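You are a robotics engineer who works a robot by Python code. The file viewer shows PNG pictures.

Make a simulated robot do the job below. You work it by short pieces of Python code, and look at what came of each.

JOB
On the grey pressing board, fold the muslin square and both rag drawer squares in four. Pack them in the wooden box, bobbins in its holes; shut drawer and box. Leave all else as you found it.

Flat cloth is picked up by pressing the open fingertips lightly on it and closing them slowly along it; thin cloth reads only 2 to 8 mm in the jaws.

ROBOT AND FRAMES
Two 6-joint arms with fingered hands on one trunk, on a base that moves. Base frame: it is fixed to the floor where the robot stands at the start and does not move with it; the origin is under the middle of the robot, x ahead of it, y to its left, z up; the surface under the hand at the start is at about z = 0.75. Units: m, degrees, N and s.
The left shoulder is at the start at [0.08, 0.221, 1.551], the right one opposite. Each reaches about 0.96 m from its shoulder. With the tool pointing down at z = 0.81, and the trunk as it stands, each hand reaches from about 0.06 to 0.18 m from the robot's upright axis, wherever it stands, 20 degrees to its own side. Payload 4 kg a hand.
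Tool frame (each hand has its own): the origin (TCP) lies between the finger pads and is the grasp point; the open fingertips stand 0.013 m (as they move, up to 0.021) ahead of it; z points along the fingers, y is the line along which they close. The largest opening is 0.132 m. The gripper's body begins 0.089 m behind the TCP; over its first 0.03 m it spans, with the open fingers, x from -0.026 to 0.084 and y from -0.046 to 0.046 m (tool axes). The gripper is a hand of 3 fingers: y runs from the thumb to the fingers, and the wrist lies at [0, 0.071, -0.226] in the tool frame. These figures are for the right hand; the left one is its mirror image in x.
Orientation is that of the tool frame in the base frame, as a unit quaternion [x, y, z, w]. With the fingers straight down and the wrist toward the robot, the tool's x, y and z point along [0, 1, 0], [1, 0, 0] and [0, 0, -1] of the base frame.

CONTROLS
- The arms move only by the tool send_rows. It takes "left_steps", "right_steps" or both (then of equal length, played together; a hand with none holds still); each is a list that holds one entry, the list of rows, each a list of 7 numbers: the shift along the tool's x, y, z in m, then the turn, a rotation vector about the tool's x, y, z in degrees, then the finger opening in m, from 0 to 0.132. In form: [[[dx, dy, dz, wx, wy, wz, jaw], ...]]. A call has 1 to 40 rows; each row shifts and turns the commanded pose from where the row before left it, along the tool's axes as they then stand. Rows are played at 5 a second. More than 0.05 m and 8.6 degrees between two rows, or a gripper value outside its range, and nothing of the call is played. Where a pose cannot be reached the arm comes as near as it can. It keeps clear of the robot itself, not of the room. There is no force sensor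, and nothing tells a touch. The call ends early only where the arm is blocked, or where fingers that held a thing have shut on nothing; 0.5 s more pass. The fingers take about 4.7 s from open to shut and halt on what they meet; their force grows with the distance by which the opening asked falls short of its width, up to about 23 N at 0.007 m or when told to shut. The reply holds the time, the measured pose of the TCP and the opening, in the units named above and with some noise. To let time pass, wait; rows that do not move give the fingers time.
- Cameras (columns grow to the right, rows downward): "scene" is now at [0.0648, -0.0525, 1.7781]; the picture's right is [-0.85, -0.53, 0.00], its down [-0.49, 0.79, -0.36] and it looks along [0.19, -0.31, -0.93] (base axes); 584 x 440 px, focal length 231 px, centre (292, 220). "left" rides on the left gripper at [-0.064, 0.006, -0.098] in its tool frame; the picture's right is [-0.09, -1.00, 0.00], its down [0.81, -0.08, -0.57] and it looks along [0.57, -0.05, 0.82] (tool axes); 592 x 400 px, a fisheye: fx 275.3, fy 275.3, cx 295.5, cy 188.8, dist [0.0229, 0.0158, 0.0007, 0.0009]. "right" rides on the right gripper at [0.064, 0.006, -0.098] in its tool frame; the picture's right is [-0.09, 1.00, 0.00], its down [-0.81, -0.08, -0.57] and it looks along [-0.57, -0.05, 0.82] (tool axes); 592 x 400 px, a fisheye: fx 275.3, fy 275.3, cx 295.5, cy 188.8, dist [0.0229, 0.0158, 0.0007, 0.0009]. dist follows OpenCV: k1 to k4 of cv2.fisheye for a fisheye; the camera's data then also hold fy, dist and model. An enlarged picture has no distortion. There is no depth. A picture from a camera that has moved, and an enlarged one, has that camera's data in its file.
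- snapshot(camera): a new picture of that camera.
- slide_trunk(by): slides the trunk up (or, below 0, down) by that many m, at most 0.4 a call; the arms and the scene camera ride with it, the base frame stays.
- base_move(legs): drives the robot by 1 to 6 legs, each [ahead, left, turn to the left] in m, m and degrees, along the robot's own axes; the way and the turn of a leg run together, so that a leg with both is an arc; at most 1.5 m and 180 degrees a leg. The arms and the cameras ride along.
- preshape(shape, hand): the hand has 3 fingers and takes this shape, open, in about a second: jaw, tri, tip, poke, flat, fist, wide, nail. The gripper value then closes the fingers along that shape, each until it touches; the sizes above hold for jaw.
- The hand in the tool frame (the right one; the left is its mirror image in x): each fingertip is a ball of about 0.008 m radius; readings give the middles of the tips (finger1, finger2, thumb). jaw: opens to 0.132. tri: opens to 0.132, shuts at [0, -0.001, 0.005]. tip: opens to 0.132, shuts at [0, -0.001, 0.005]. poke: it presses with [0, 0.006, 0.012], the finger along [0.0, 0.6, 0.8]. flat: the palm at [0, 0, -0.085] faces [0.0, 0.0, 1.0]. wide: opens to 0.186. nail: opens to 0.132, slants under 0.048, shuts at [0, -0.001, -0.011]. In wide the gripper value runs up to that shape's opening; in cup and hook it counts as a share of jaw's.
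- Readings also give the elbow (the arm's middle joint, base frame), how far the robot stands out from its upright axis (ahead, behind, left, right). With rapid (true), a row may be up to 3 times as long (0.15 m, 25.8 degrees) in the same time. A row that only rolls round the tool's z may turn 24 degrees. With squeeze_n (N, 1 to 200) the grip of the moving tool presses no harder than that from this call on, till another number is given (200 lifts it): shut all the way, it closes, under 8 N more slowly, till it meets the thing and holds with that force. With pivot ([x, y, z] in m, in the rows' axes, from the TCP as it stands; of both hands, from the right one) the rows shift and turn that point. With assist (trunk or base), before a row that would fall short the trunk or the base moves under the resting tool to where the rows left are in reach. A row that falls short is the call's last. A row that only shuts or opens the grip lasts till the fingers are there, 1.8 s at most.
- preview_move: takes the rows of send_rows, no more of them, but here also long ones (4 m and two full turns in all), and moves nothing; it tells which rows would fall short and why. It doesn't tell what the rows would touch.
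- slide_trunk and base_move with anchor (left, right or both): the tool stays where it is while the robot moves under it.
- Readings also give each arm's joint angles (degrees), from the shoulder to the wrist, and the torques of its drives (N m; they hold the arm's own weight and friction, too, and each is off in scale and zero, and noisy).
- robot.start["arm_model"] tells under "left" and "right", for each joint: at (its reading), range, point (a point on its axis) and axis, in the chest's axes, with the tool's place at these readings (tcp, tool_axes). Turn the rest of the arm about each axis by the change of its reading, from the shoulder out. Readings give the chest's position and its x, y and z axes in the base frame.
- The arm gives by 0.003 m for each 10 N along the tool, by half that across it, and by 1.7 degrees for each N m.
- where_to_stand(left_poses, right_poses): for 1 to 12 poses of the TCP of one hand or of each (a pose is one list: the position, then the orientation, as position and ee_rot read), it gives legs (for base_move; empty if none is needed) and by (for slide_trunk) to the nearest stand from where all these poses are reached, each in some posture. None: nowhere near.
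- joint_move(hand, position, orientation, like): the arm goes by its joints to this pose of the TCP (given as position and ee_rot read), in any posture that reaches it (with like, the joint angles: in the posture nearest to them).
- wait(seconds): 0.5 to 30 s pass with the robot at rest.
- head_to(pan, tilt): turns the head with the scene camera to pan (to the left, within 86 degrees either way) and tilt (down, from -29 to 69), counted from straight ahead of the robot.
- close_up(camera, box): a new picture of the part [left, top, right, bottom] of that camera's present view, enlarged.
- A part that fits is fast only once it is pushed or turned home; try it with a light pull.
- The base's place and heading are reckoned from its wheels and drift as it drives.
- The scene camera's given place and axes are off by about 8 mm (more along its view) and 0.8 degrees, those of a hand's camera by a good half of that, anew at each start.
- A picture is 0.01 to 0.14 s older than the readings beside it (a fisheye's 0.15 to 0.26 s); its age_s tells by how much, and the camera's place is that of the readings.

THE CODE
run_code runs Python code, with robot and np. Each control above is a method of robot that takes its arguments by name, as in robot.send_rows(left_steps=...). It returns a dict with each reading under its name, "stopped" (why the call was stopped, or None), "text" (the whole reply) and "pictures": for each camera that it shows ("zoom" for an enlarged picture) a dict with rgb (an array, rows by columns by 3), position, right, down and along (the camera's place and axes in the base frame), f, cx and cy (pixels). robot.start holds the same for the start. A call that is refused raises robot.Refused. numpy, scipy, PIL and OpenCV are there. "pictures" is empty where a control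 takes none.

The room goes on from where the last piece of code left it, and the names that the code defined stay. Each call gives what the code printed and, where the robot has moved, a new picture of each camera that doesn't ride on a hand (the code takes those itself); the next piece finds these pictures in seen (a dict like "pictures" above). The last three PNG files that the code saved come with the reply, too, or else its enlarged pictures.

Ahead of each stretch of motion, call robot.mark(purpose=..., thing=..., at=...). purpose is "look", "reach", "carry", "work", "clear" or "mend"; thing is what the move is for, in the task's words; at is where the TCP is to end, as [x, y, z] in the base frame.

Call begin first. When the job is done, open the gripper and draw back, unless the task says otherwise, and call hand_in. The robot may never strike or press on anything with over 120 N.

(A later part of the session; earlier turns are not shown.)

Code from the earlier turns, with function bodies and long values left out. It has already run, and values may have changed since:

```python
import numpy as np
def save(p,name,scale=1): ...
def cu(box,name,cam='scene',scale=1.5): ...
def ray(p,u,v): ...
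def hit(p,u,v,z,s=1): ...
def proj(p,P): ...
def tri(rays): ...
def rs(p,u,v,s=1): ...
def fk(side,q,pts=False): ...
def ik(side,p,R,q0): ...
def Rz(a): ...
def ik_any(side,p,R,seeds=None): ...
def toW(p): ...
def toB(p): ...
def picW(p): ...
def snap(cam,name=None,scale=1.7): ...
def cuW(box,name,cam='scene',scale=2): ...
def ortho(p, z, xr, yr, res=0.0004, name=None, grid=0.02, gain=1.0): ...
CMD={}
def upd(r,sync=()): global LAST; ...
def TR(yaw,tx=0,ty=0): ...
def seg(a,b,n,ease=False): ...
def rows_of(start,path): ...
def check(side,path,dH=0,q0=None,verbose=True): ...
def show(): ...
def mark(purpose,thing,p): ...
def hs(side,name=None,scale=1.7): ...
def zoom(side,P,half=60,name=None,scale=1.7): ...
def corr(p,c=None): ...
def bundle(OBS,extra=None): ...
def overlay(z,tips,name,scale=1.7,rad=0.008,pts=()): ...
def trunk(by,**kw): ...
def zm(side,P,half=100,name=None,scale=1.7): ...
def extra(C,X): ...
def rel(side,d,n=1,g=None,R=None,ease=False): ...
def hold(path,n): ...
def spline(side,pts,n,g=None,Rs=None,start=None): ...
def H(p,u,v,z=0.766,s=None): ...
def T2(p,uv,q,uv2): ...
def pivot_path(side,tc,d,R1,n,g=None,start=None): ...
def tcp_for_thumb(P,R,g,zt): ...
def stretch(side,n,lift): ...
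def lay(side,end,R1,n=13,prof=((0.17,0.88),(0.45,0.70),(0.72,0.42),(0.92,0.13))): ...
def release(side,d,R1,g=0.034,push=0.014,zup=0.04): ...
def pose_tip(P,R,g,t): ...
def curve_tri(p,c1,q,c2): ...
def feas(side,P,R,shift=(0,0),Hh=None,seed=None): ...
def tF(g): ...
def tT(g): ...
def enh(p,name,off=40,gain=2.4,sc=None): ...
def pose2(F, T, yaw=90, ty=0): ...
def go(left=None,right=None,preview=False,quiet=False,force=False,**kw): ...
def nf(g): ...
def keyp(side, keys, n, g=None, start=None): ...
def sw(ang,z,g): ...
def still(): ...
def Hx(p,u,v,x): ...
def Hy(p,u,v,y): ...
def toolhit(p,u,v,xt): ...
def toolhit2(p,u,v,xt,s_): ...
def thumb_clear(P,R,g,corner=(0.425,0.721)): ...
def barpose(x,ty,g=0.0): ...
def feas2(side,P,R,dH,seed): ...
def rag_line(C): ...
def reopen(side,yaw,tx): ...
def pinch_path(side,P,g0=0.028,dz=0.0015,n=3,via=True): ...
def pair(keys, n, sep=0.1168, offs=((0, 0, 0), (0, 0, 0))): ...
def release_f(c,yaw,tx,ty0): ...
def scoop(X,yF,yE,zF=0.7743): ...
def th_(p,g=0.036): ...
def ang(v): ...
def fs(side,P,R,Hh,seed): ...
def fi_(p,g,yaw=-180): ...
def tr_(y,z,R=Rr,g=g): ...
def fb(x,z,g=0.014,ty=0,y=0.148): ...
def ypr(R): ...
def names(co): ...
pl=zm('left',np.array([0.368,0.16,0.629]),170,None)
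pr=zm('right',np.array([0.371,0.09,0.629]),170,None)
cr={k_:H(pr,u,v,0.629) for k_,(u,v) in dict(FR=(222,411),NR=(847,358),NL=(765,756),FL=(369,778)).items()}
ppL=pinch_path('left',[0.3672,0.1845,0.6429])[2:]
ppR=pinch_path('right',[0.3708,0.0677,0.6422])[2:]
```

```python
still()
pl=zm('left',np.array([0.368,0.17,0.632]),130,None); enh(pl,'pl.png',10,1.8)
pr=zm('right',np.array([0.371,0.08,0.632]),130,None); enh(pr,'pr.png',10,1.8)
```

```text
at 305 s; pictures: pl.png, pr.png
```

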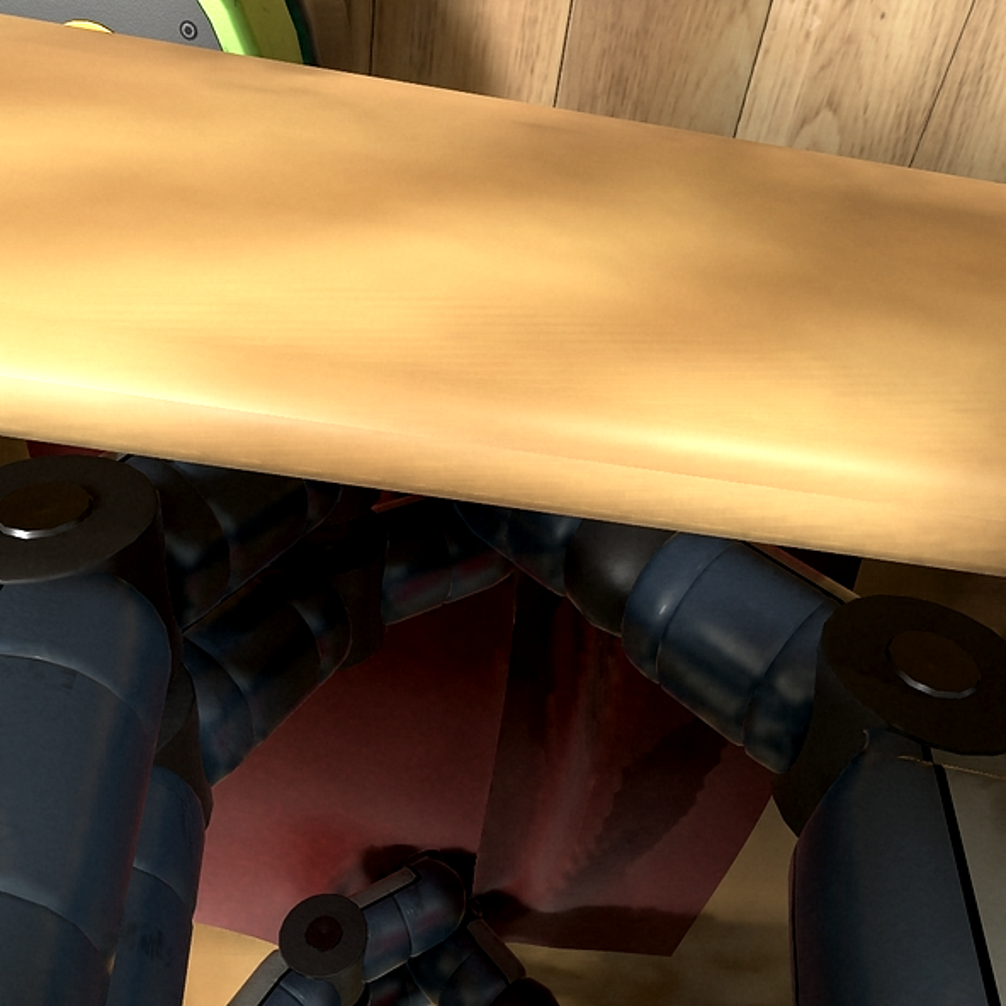

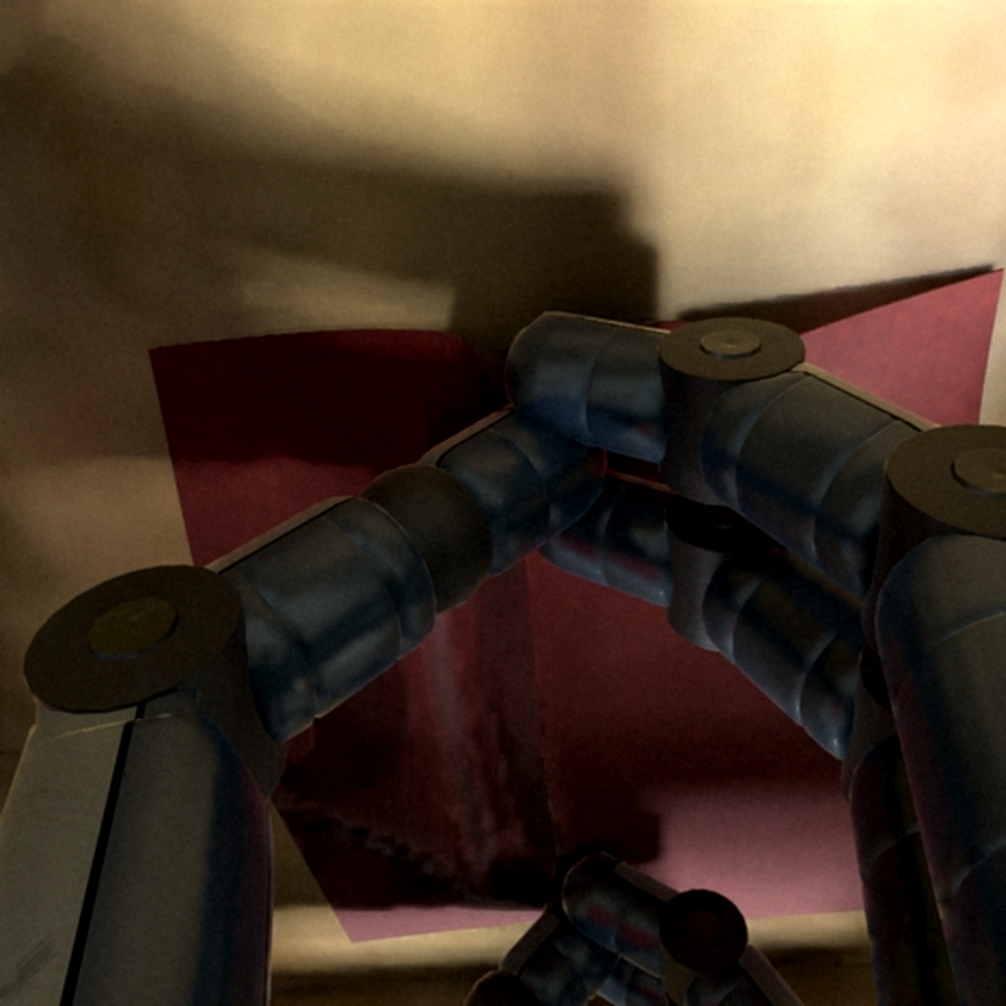

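```python
mark('carry','red rag square',[0.531,-0.117,0.785])
go(left=rel('left',[-0.002,0,0.030],5),right=rel('right',[-0.002,0,0.030],5))
still()
pl=zm('left',np.array([0.368,0.16,0.645]),170,None); enh(pl,'pl.png',10,1.8)
pr=zm('right',np.array([0.371,0.09,0.645]),170,None); enh(pr,'pr.png',10,1.8)
```

```text
STOPPED stopped in row 5 (right hand): the held thing left the tool; the commanded pose is now the measured one
t: 306.7
left_position: [0.3644, -0.2004, 0.6704]
left_ee_rot: [-0.668, 0.744, 0.008, -0.012]
left_grip_width: 0.0022
left_shape: jaw
left_fingertips: [[-0.012, 0.0038, 0.0035], [0.0115, 0.0031, 0.0021], [-0.0002, -0.0021, 0.0]]
left_joint angles: [-9.6, -23.0, 0.0, 103.7, -10.9, -43.4, -161.9]
left_joint torques: [0.05, 0.62, -0.09, 4.43, -0.17, 0.47, -0.09]
left_elbow: [-0.014, -0.086, 0.991]
right_position: [0.3494, -0.3154, 0.6703]
right_ee_rot: [-0.658, 0.753, 0.012, -0.007]
right_grip_width: 0.0
right_shape: jaw
right_fingertips: [[0.0122, 0.0018, 0.0042], [-0.0122, 0.0014, 0.0041], [0.0001, -0.0012, 0.0012]]
right_joint angles: [-52.6, -1.6, 0.0, 85.0, -33.4, -61.2, -118.1]
right_joint torques: [0.49, 8.36, 0.05, 7.51, -0.4, 0.28, -0.05]
right_elbow: [0.041, -0.539, 0.975]
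left joints allow a turn about the tool's z of: [0.0, -30.0]
right joints allow a turn about the tool's z of: [30.0, -30.0]
trunk travel left (down, up): [-0.604, 0.236]
robot x, y, heading: [-0.0255, -0.3229, -9.2]
stands out: [0.42, 0.29, 0.3, 0.32]
chest position: [-0.0216, -0.3261, 1.351]
chest axes: [[0.9872, -0.1595, -0.001], [0.1595, 0.9872, -0.0005], [0.0011, 0.0004, 1.0]]
head pan, tilt: [0.0, 62.1]
stopped in row 5 (right hand): the held thing left the tool; the commanded pose is now the measured one
t 306.7
left p [0.3653 0.1828 0.6704] d(mm) [ 0.1 -1.7 -1. ] rot [0.  0.1 0. ] g 0.0022 tips [[-0.012, 0.0038, 0.0035], [0.0115, 0.0031, 0.0021], [-0.0002, -0.0021, 0.0]]
right p [0.3689 0.0668 0.6703] d(mm) [ 0.1 -0.9 -0.4] rot [-0.2  0.1  0. ] g 0.0 tips [[0.0122, 0.0018, 0.0042], [-0.0122, 0.0014, 0.0041], [0.0001, -0.0012, 0.0012]]
at 307 s; pictures: scene, pl.png, pr.png
```

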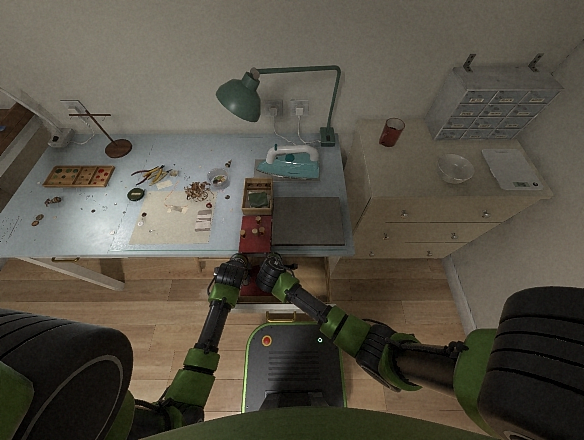

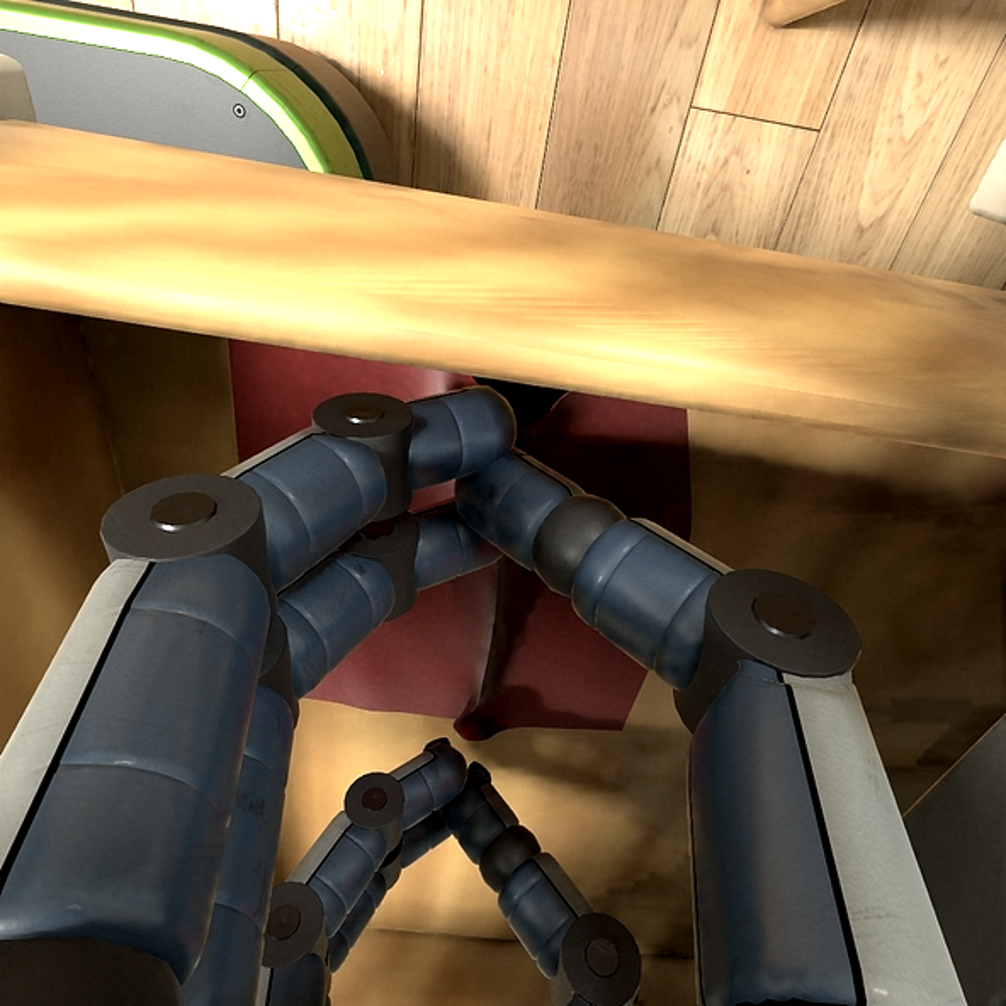

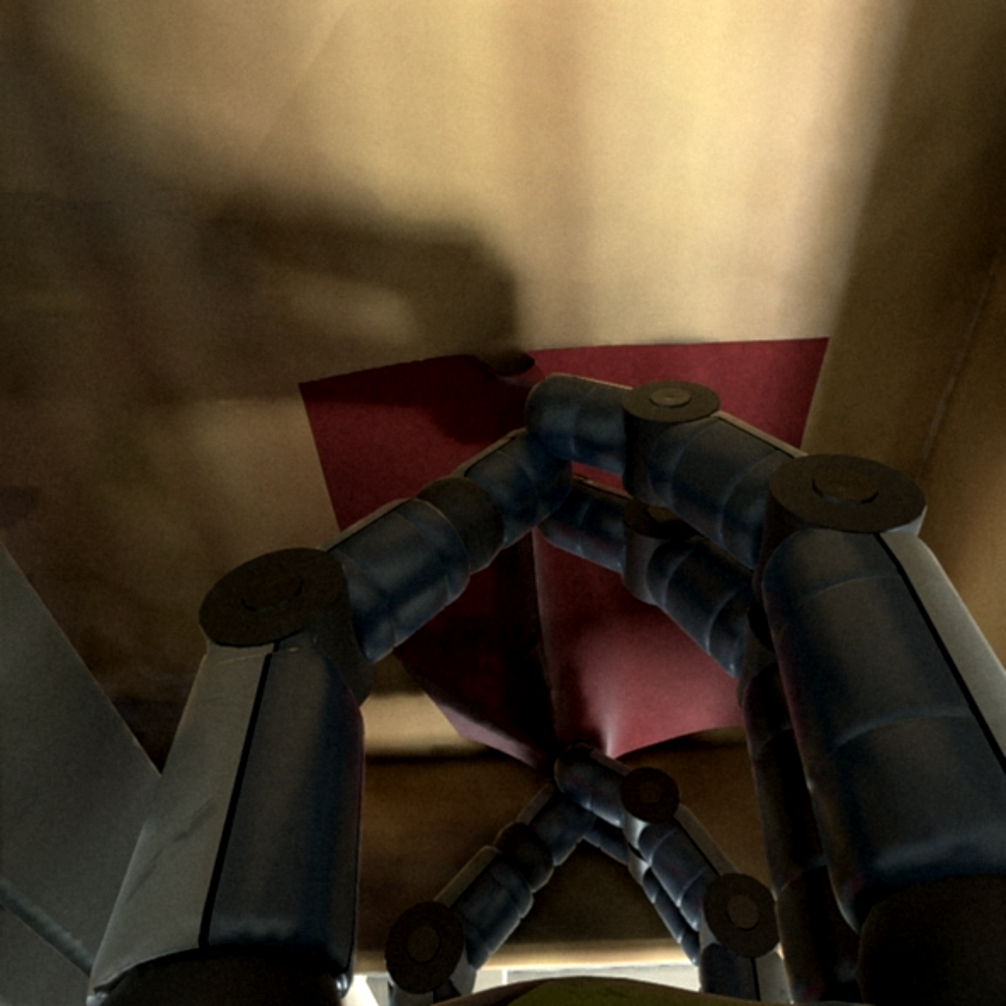

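```python
pr2=zm('right',np.array([0.369,0.06,0.635]),70,None); enh(pr2,'pr2.png',5,3.0)
pl2=zm('left',np.array([0.369,0.07,0.635]),60,None); enh(pl2,'pl2.png',5,2.2)
for k_,(u,v) in dict(FR=(299,384),NR=(827,338),footF=(478,356),footN=(530,351)).items(): print(k_,H(pr,u,v,0.629).round(4))
print(H(pl,622,729,0.629).round(4))
print(CMD['left'],CMD['right'])
```

```text
FR [0.4279 0.0602 0.629 ]
NR [0.2999 0.0586 0.629 ]
footF [0.3832 0.0565 0.629 ]
footN [0.3707 0.0563 0.629 ]
[0.4277 0.0582 0.629 ]
[array([0.3652, 0.1845, 0.6714]), array([[ 0.0525, -0.9983, -0.0262],
       [-0.9986, -0.0523, -0.0087],
       [ 0.0073,  0.0266, -0.9996]]), 0.0] [array([0.3688, 0.0677, 0.6707]), array([[ 0.0259, -0.9993, -0.0262],
       [-0.9996, -0.0262,  0.0087],
       [-0.0094,  0.0259, -0.9996]]), 0.0]
at 307 s; pictures: pr2.png, pl2.png
```

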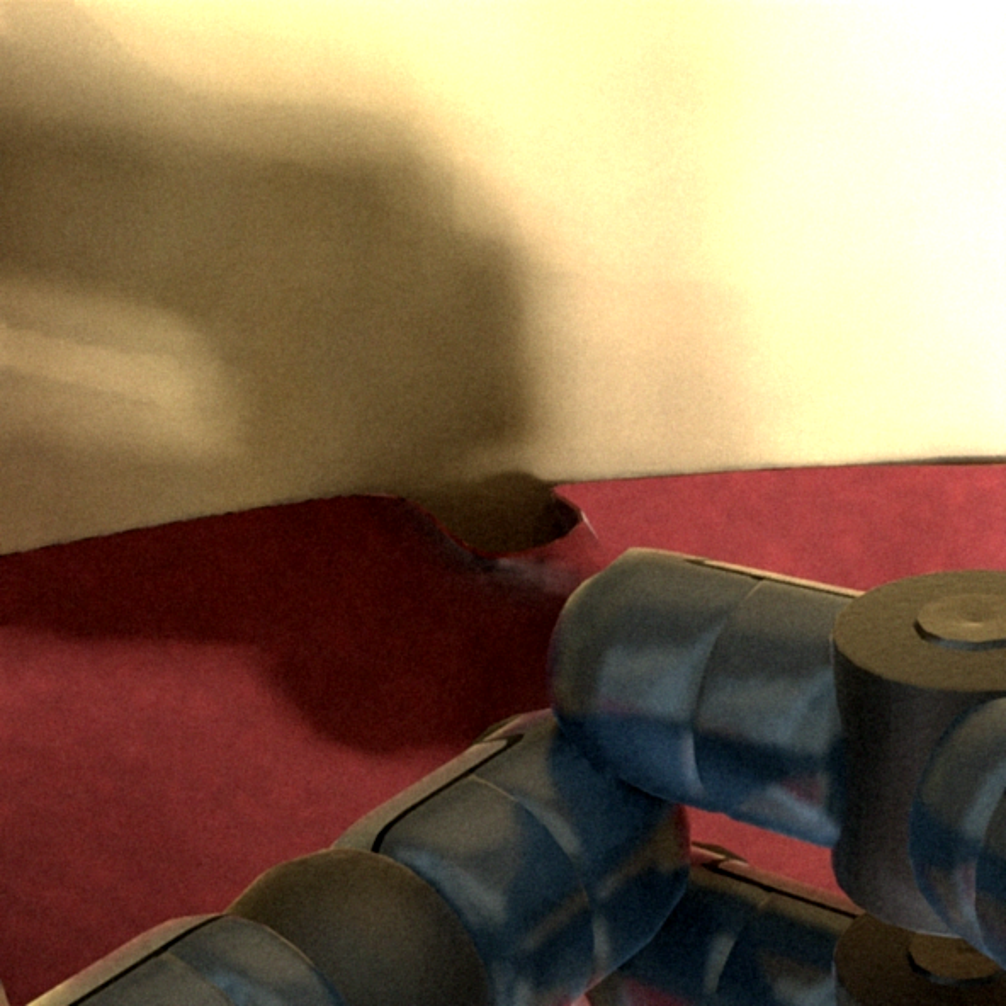

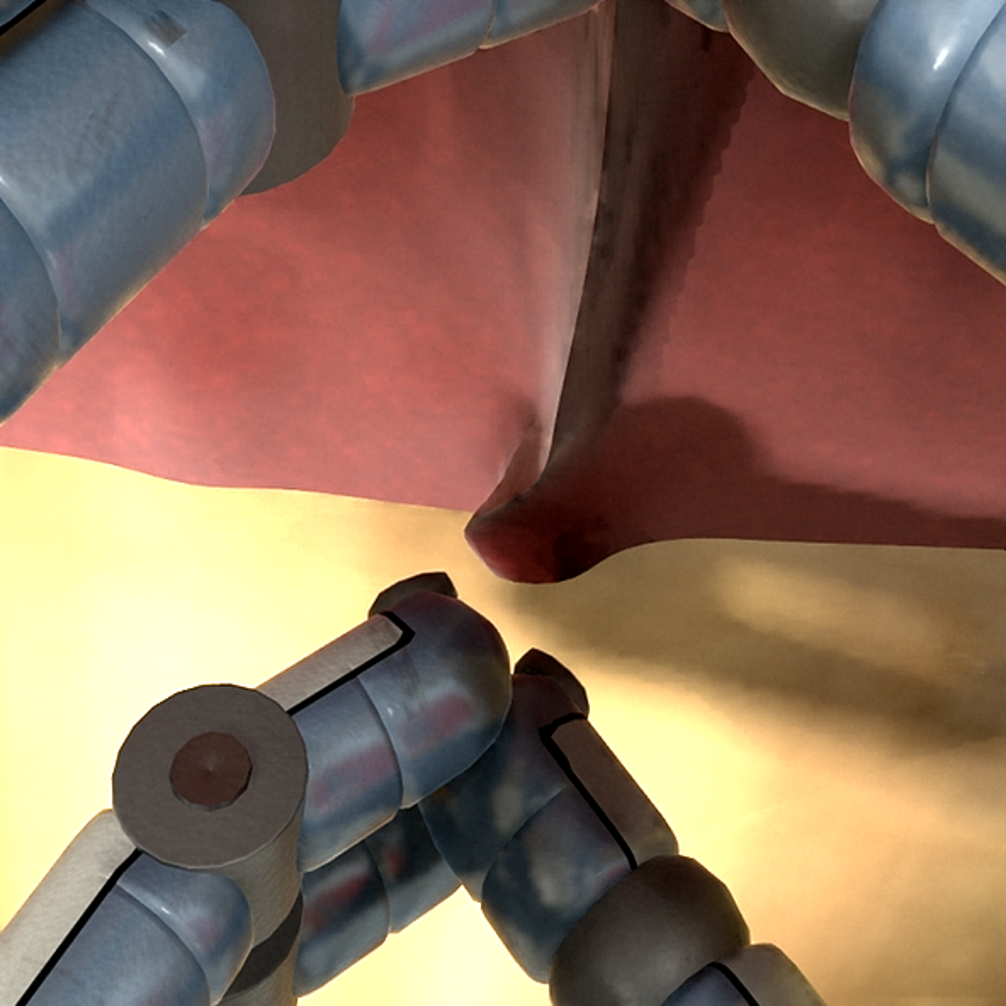

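```python
for k_,(u,v) in dict(N1=(229,340),N2=(240,455),F1=(687,410),F2=(691,530),F3=(645,672)).items(): print(k_,H(pl,u,v,0.629).round(4))
pr3=zm('right',np.array([0.366,0.19,0.645]),90,None); enh(pr3,'pr3.png',5,2.4)
pl3=zm('left',np.array([0.366,0.175,0.645]),110,None); enh(pl3,'pl3.png',5,2.0)
psd=zoom('scene',np.array([0.36,0.125,0.64]),35,'psd.png')
```

```text
N1 [0.2997 0.1877 0.629 ]
N2 [0.299  0.1558 0.629 ]
F1 [0.4108 0.1871 0.629 ]
F2 [0.4235 0.1513 0.629 ]
F3 [0.4273 0.0905 0.629 ]
at 307 s; pictures: pr3.png, pl3.png, psd.png
```

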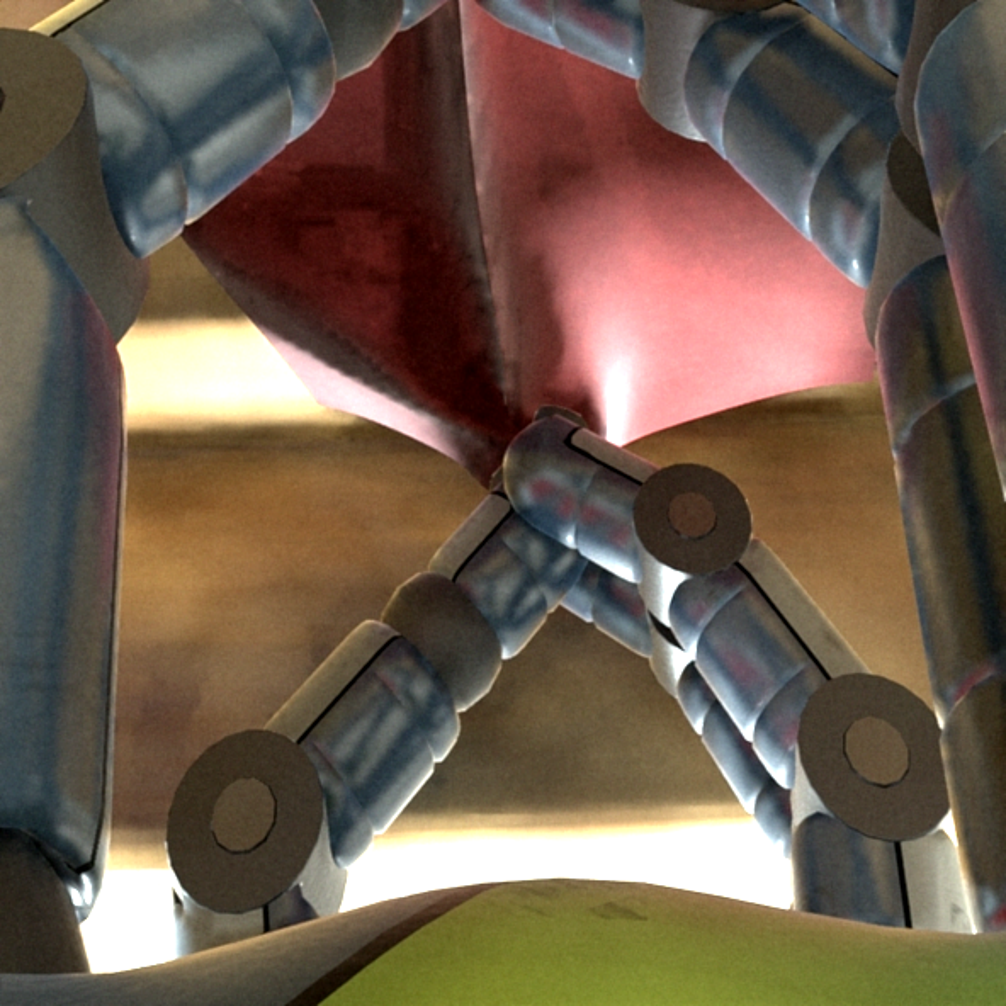

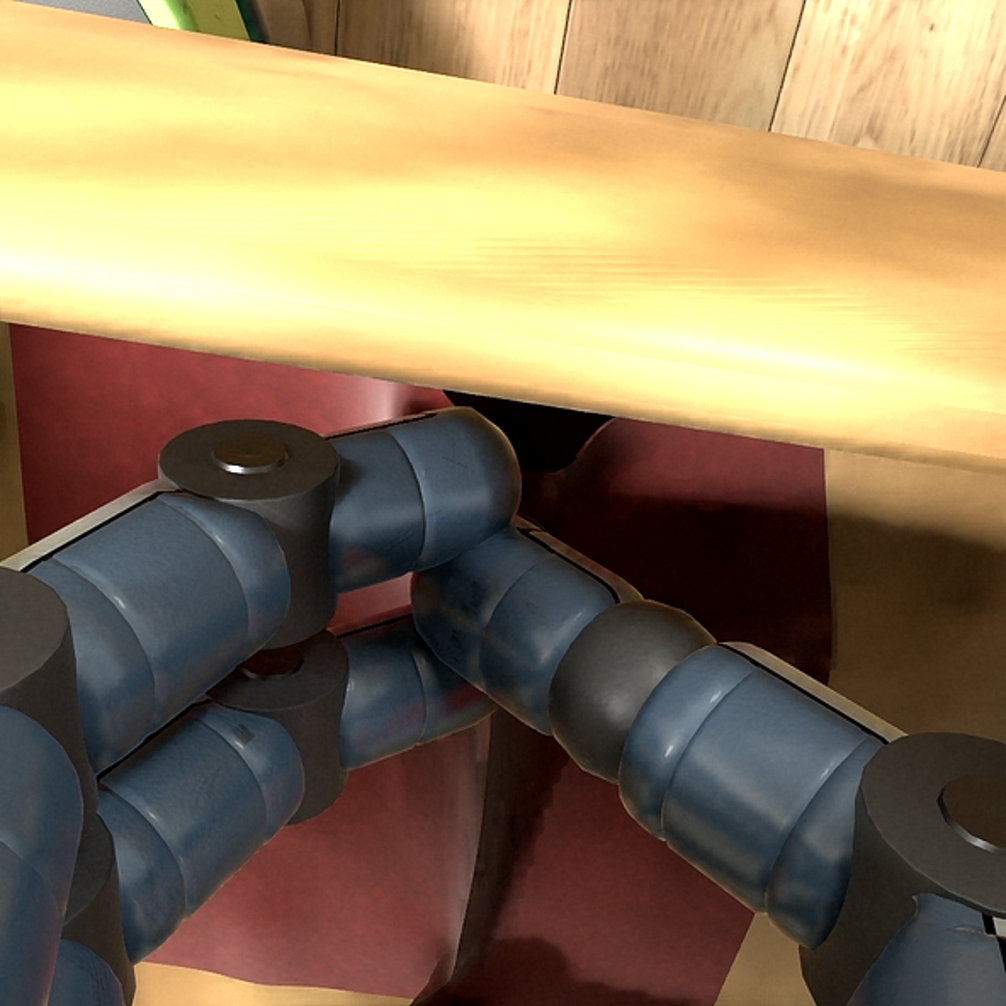

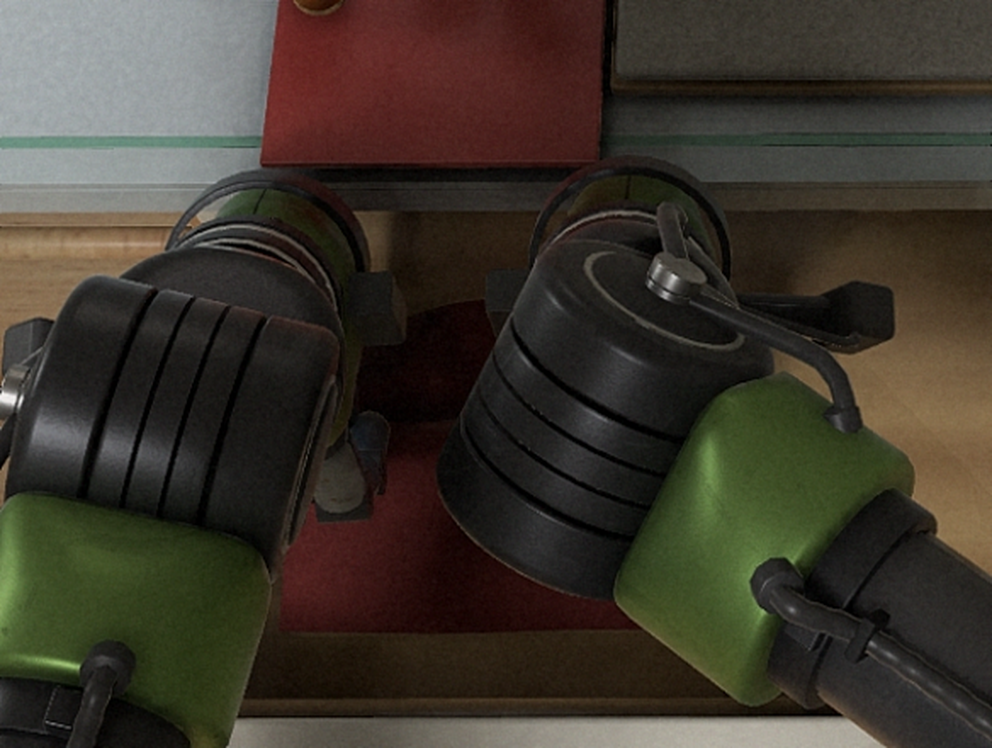

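```python
for y_ in (0.195,0.200,0.205):
    far=np.array([Hy(pr3,u,v,y_) for u,v in [(318,402),(370,418),(420,442),(460,462),(490,487)]])
    near=np.array([Hy(pr3,u,v,y_) for u,v in [(877,378),(780,395),(700,415),(618,445)]])
    print(y_,far.round(4).tolist(),np.linalg.norm(np.diff(far,axis=0),axis=1).sum().round(4))
    print('   ',near.round(4).tolist(),np.linalg.norm(np.diff(near,axis=0),axis=1).sum().round(4))
print('FL on floor',H(pr3,318,402,0.629))
for z_ in (0.629,0.635,0.645):
    print(z_,[H(pl3,u,v,z_).round(4).tolist() for u,v in [(8,325),(25,530),(824,450),(832,670),(570,468),(445,393),(612,418)]])
print(pl3['position'],pr3['position'])
```

```text
0.195 [[0.4044, 0.195, 0.6361], [0.3949, 0.195, 0.64], [0.3859, 0.195, 0.6453], [0.3791, 0.195, 0.6496], [0.3742, 0.195, 0.6544]] 0.0357
    [[0.3044, 0.195, 0.6378], [0.3221, 0.195, 0.6401], [0.3368, 0.195, 0.6432], [0.3518, 0.195, 0.648]] 0.0486
0.2 [[0.4053, 0.2, 0.6326], [0.3955, 0.2, 0.6366], [0.3863, 0.2, 0.642], [0.3793, 0.2, 0.6464], [0.3742, 0.2, 0.6514]] 0.0366
    [[0.3026, 0.2, 0.6343], [0.3208, 0.2, 0.6367], [0.3359, 0.2, 0.6398], [0.3513, 0.2, 0.6448]] 0.0499
0.205 [[0.4061, 0.205, 0.6291], [0.3961, 0.205, 0.6332], [0.3867, 0.205, 0.6388], [0.3795, 0.205, 0.6432], [0.3743, 0.205, 0.6484]] 0.0376
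    [[0.3009, 0.205, 0.6309], [0.3195, 0.205, 0.6333], [0.335, 0.205, 0.6365], [0.3508, 0.205, 0.6416]] 0.0512
FL on floor [0.4062 0.2051 0.629 ]
0.629 [[0.2994, 0.1878, 0.629], [0.2983, 0.1557, 0.629], [0.4109, 0.1872, 0.629], [0.4241, 0.1501, 0.629], [0.3766, 0.1788, 0.629], [0.3578, 0.1873, 0.629], [0.3809, 0.1873, 0.629]]
0.635 [[0.302, 0.1905, 0.635], [0.301, 0.1598, 0.635], [0.4087, 0.1899, 0.635], [0.4214, 0.1544, 0.635], [0.3759, 0.1819, 0.635], [0.3579, 0.19, 0.635], [0.38, 0.19, 0.635]]
0.645 [[0.3064, 0.195, 0.645], [0.3054, 0.1666, 0.645], [0.4051, 0.1944, 0.645], [0.4168, 0.1615, 0.645], [0.3747, 0.187, 0.645], [0.3581, 0.1945, 0.645], [0.3785, 0.1945, 0.645]]
[0.3585 0.2475 0.7688] [0.3666 0.0038 0.7676]
at 307 s; pictures: none, as the robot has not moved
```

```python
mark('mend','red rag square',[0.364,0.1845,0.662])
RLd=TR(-177,-0.5,0.5); RRd=TR(181.5,0.5,0.5)
pL=keyp('left',[(None,-177,-0.5,1.5),([0.368,0.1845,0.649],-177,-0.5,0.5)],4,g=0.0)
pL+=[[np.array([0.368,0.1845,z_]),RLd,g_] for z_,g_ in [(0.649,0.007),(0.650,0.014),(0.653,0.019),(0.659,0.019),(0.665,0.019)]]
pR=keyp('right',[(None,181.5,0.5,1.5),([0.365,0.072,0.665],181.5,0.5,0.5)],9,g=0.019)
go(left=pL,right=pR)
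still()
pl=zm('left',np.array([0.368,0.16,0.629]),170,None); enh(pl,'pl.png',10,1.8)
pr=zm('right',np.array([0.365,0.10,0.629]),170,None); enh(pr,'pr.png',10,2.0)
```

```text
t 309.0
left p [0.3679 0.1828 0.6642] d(mm) [-0.1 -1.7 -0.8] rot [-0.1  0.2  0. ] g 0.019 tips [[-0.0123, 0.0174, 0.0047], [0.0115, 0.0162, 0.005], [0.0001, -0.0178, 0.0039]]
right p [0.3652 0.0711 0.6649] d(mm) [ 0.2 -0.9 -0.1] rot [-0.3  0.1  0. ] g 0.0174 tips [[0.0118, 0.017, 0.0048], [-0.0118, 0.0171, 0.0062], [-0.0003, -0.0173, 0.0042]]
at 309 s; pictures: scene, pl.png, pr.png
```

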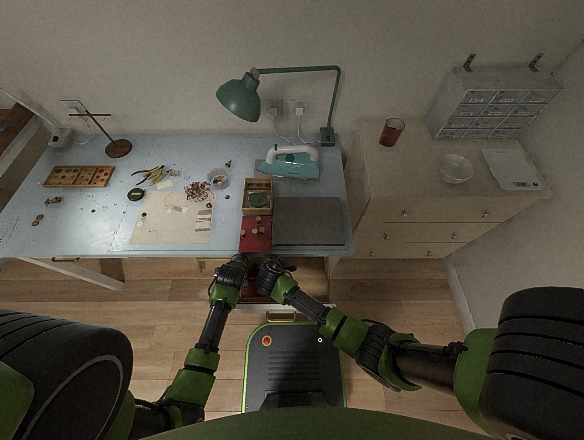

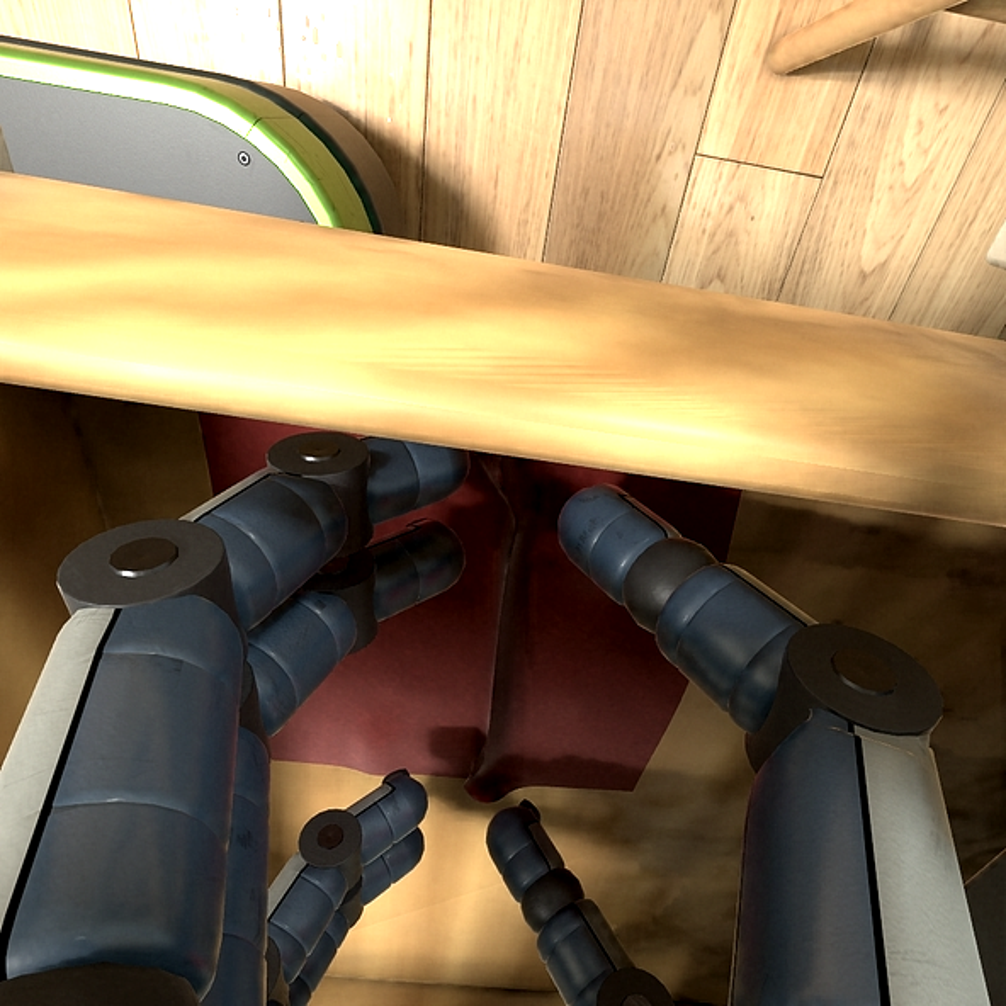

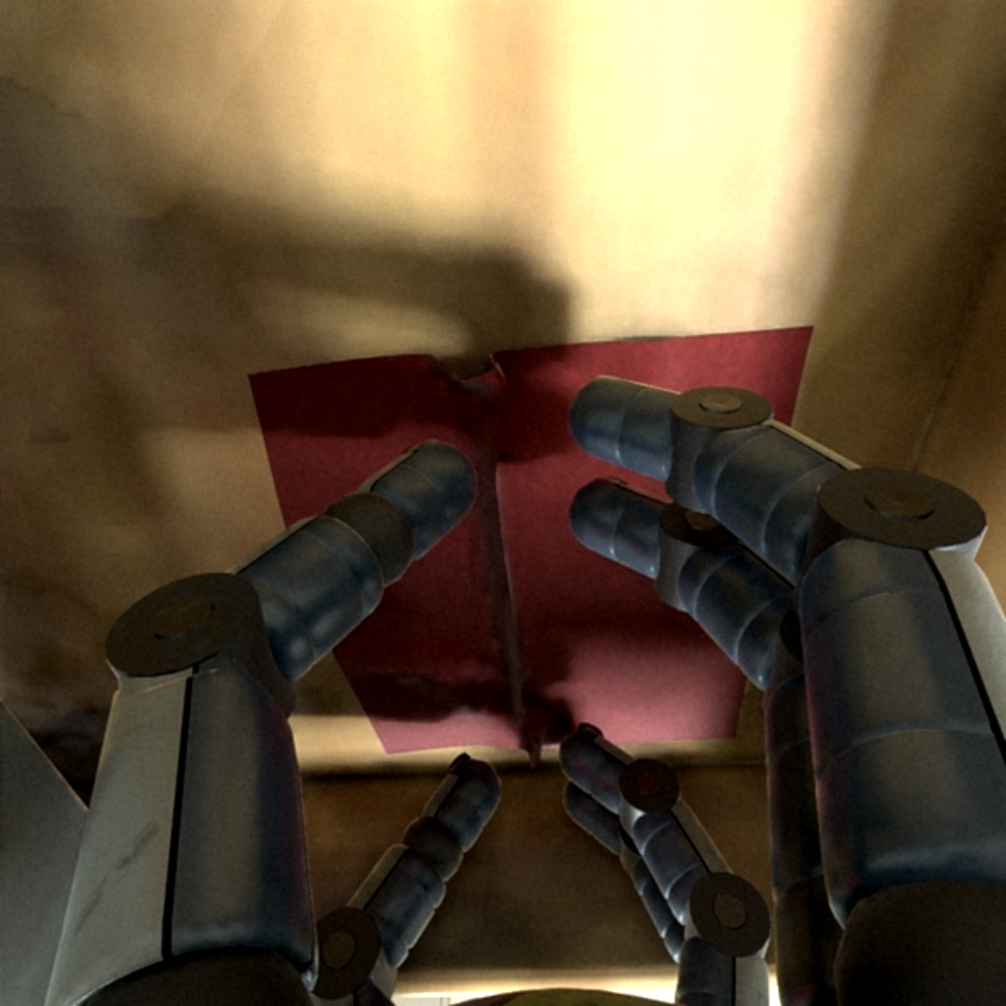

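```python
cr={k_:H(pr,u,v,0.629) for k_,(u,v) in dict(FR=(247,375),NR=(813,326),NL=(735,737),FL=(387,753),fF=(430,354),fN=(493,354),rL=(530,748)).items()}
for k_,v_ in cr.items(): print(k_,v_.round(4))
for k_,(u,v) in dict(FR=(634,791),Fe=(742,490),Ne=(198,413)).items(): print(k_,H(pl,u,v,0.629).round(4))
print('ridge tri R',T2(pr,(470,380),pl,(480,800)))
for z_ in (0.629,0.640): print(z_,[H(pl,u,v,z_).round(4).tolist() for u,v in [(483,458),(512,520),(498,640),(488,740)]])
pl3=zm('left',np.array([0.368,0.17,0.632]),60,None); enh(pl3,'pl3.png',3,4.0)
pr3=zm('right',np.array([0.368,0.19,0.632]),45,None); enh(pr3,'pr3.png',3,3.0)
```

```text
FR [0.4283 0.0572 0.629 ]
NR [0.2991 0.055  0.629 ]
NL [0.2947 0.2035 0.629 ]
FL [0.421  0.2041 0.629 ]
fF [0.385  0.0552 0.629 ]
fN [0.3706 0.0563 0.629 ]
rL [0.3684 0.2048 0.629 ]
FR [0.4309 0.0494 0.629 ]
Fe [0.4252 0.1811 0.629 ]
Ne [0.2923 0.1819 0.629 ]
ridge tri R (array([0.374 , 0.0564, 0.643 ]), 1.4)
0.629 [[0.3597, 0.1802, 0.629], [0.3691, 0.1634, 0.629], [0.3707, 0.1197, 0.629], [0.373, 0.0711, 0.629]]
0.64 [[0.3599, 0.186, 0.64], [0.3685, 0.1706, 0.64], [0.3699, 0.1304, 0.64], [0.372, 0.0858, 0.64]]
at 309 s; pictures: pl3.png, pr3.png
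```

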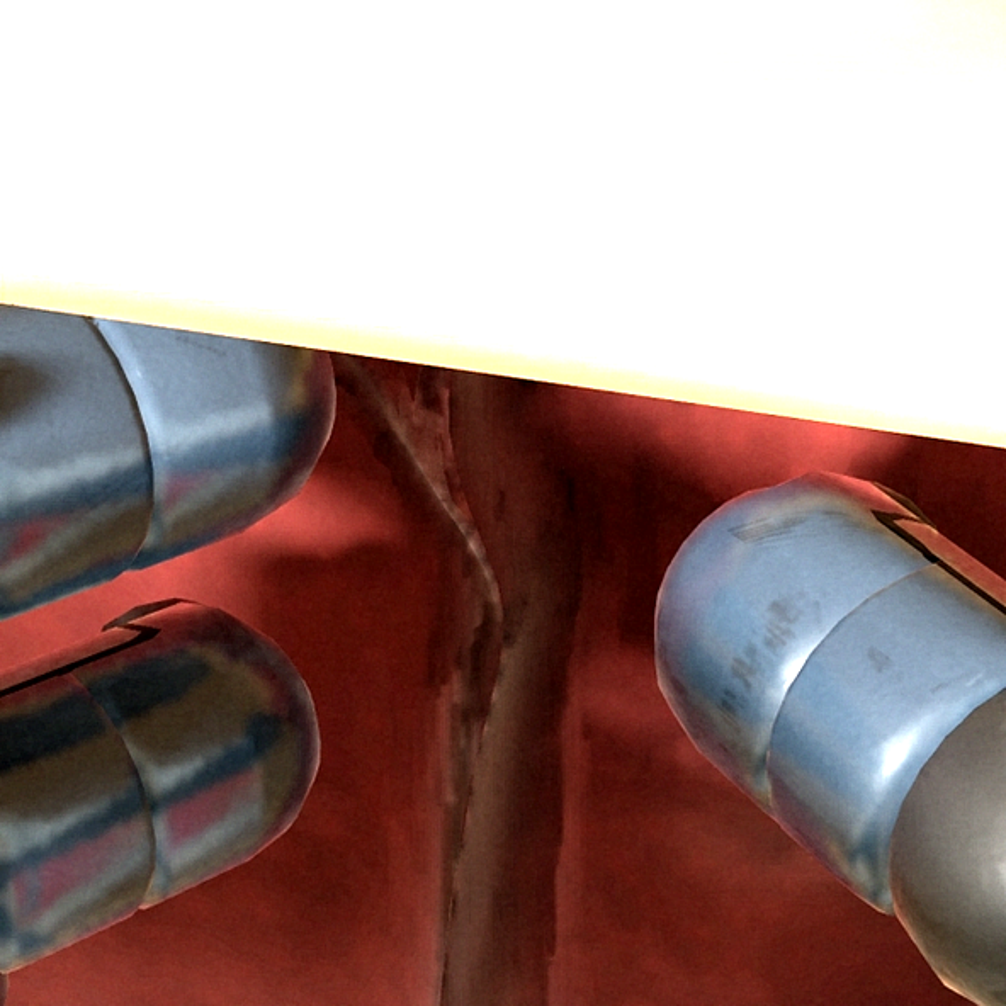

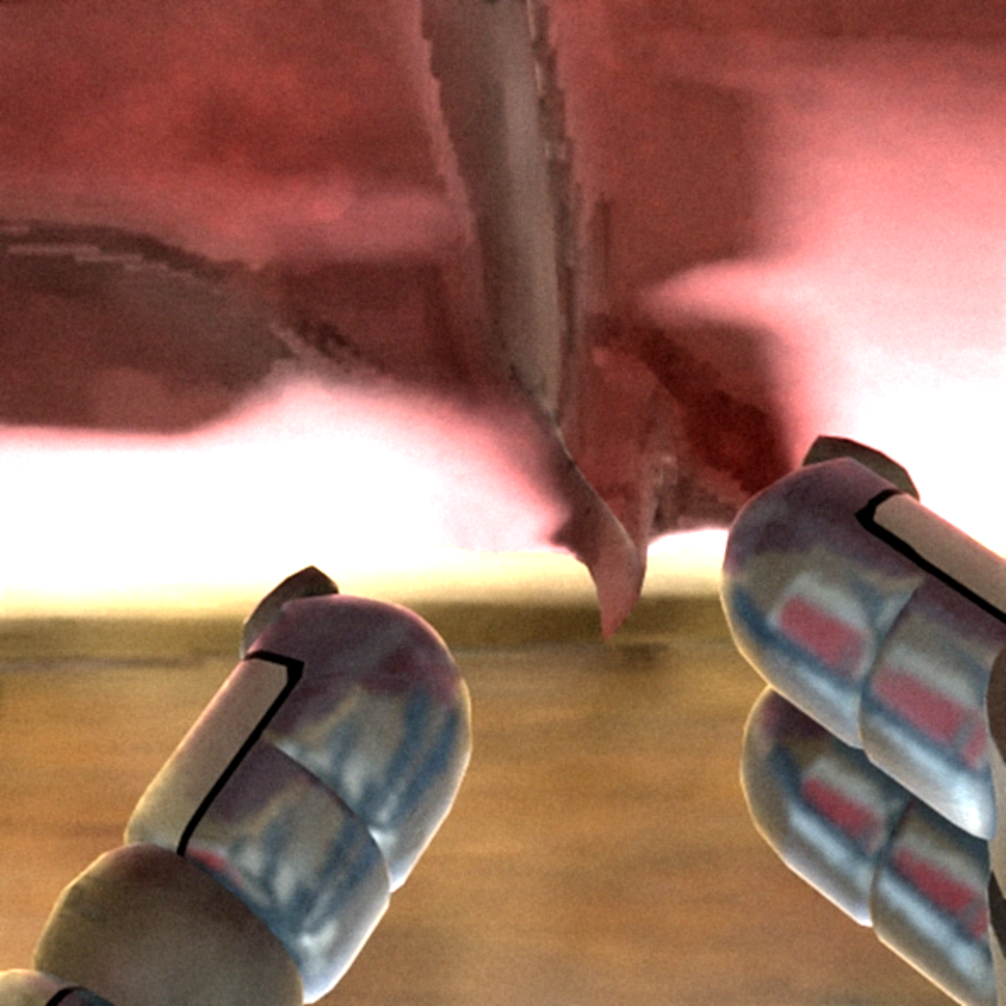

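```python
def pin(side,P,R,g0,zs=(0.659,0.650)):
    c=CMD[side][0]; P=np.array(P,float)
    out=[[np.r_[c[:2]+(P[:2]-c[:2])*0.7,0.662],R,g0],[np.r_[P[:2],0.656],R,g0],[np.r_[P[:2],0.648],R,g0],[P.copy(),R,g0]]
    gs=np.linspace(g0,0,7)[1:]
    for i,g in enumerate(gs): out.append([P-[0,0,0.0012*(i+1)/len(gs)],R,g])
    return out
mark('reach','red rag square',[0.358,0.188,0.642])
go(left=pin('left',[0.3578,0.188,0.6429],RLd,0.020),right=pin('right',[0.3630,0.0715,0.6422],RRd,0.020))
still()
pr=zm('right',np.array([0.363,0.10,0.629]),170,None); enh(pr,'pr.png',10,2.0)
```

```text
t 312.5
left p [0.3576 0.1864 0.6422] d(mm) [-0.2 -1.6  0.5] rot [-0.1  0.   0. ] g 0.0073 tips [[-0.0124, 0.0057, 0.0015], [0.012, 0.0051, 0.0033], [-0.0006, -0.005, 0.0009]]
right p [0.3625 0.071  0.6427] d(mm) [-0.5 -0.5  1.7] rot [-0.2  0.  -0. ] g 0.0045 tips [[0.0125, 0.0024, 0.0018], [-0.0119, 0.0043, 0.0033], [0.0004, -0.0023, -0.0007]]
at 313 s; pictures: scene, pr.png
```

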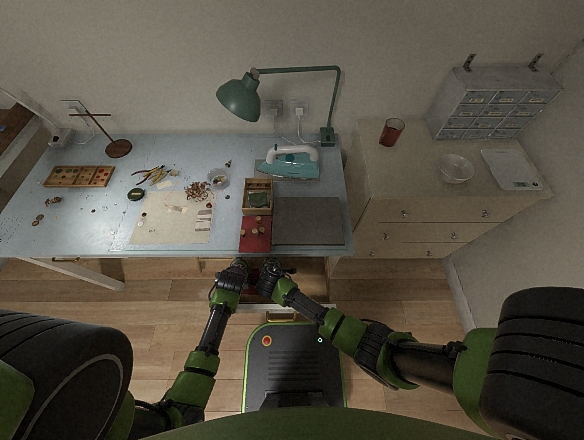

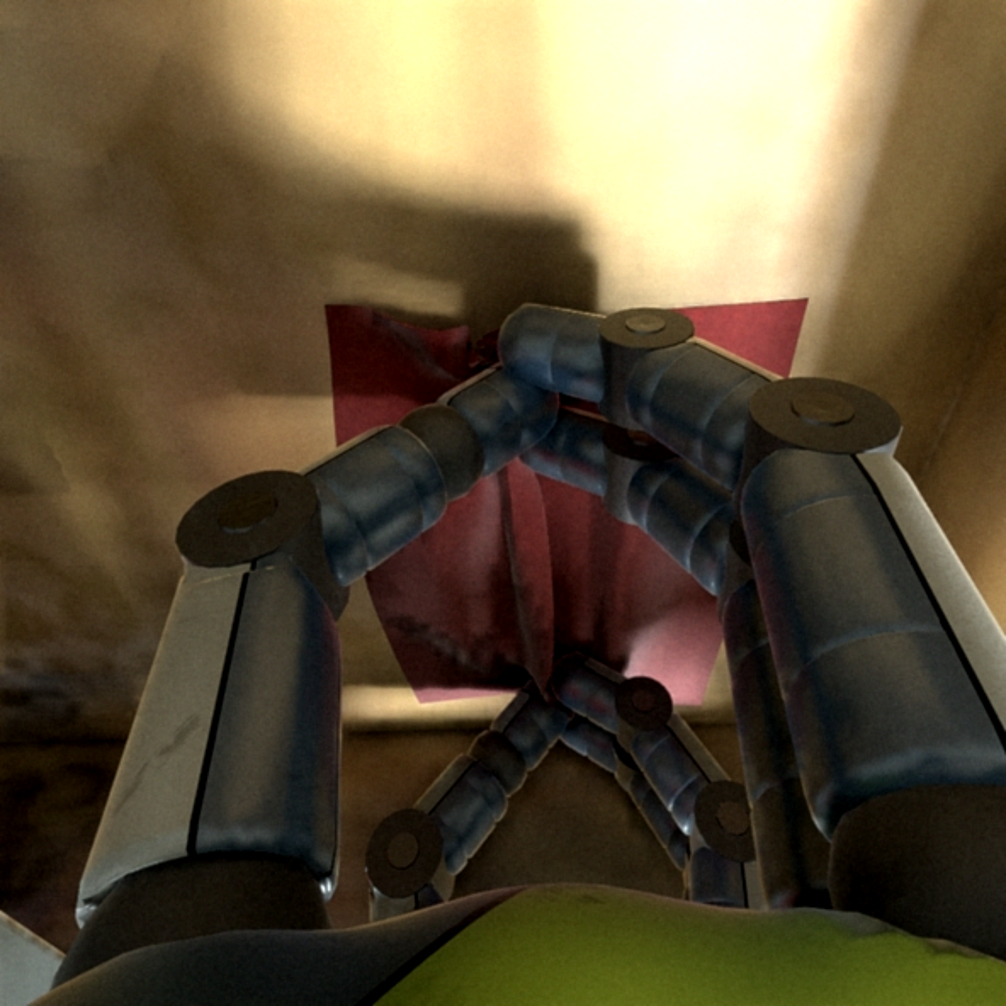

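```python
for k_,(u,v) in dict(FR=(325,305),NR=(808,298),NL=(700,705),FL=(418,703)).items(): print(k_,H(pr,u,v,0.629).round(4))
mark('carry','red rag square',[0.531,-0.117,0.785])
go(left=rel('left',[-0.002,0,0.040],6),right=rel('right',[-0.004,0,0.040],6))
still()
pl=zm('left',np.array([0.36,0.15,0.655]),170,None); enh(pl,'pl.png',10,1.8)
pr=zm('right',np.array([0.36,0.10,0.655]),170,None); enh(pr,'pr.png',10,2.0)
```

```text
FR [0.403  0.0532 0.629 ]
NR [0.3046 0.0587 0.629 ]
NL [0.309  0.2078 0.629 ]
FL [0.4061 0.1999 0.629 ]
t 314.4
left p [0.3556 0.1869 0.6807] d(mm) [-0.2 -1.1 -1. ] rot [0.  0.2 0. ] g 0.0073 tips [[-0.0117, 0.0047, 0.0026], [0.012, 0.0051, 0.0033], [-0.0006, -0.005, 0.0009]]
right p [0.3587 0.0712 0.6815] d(mm) [-0.3 -0.3  0.5] rot [-0.3  0.1  0. ] g 0.0025 tips [[0.0129, 0.002, 0.0024], [-0.0119, 0.0043, 0.0033], [0.0004, -0.0023, -0.0007]]
at 315 s; pictures: scene, pl.png, pr.png
```

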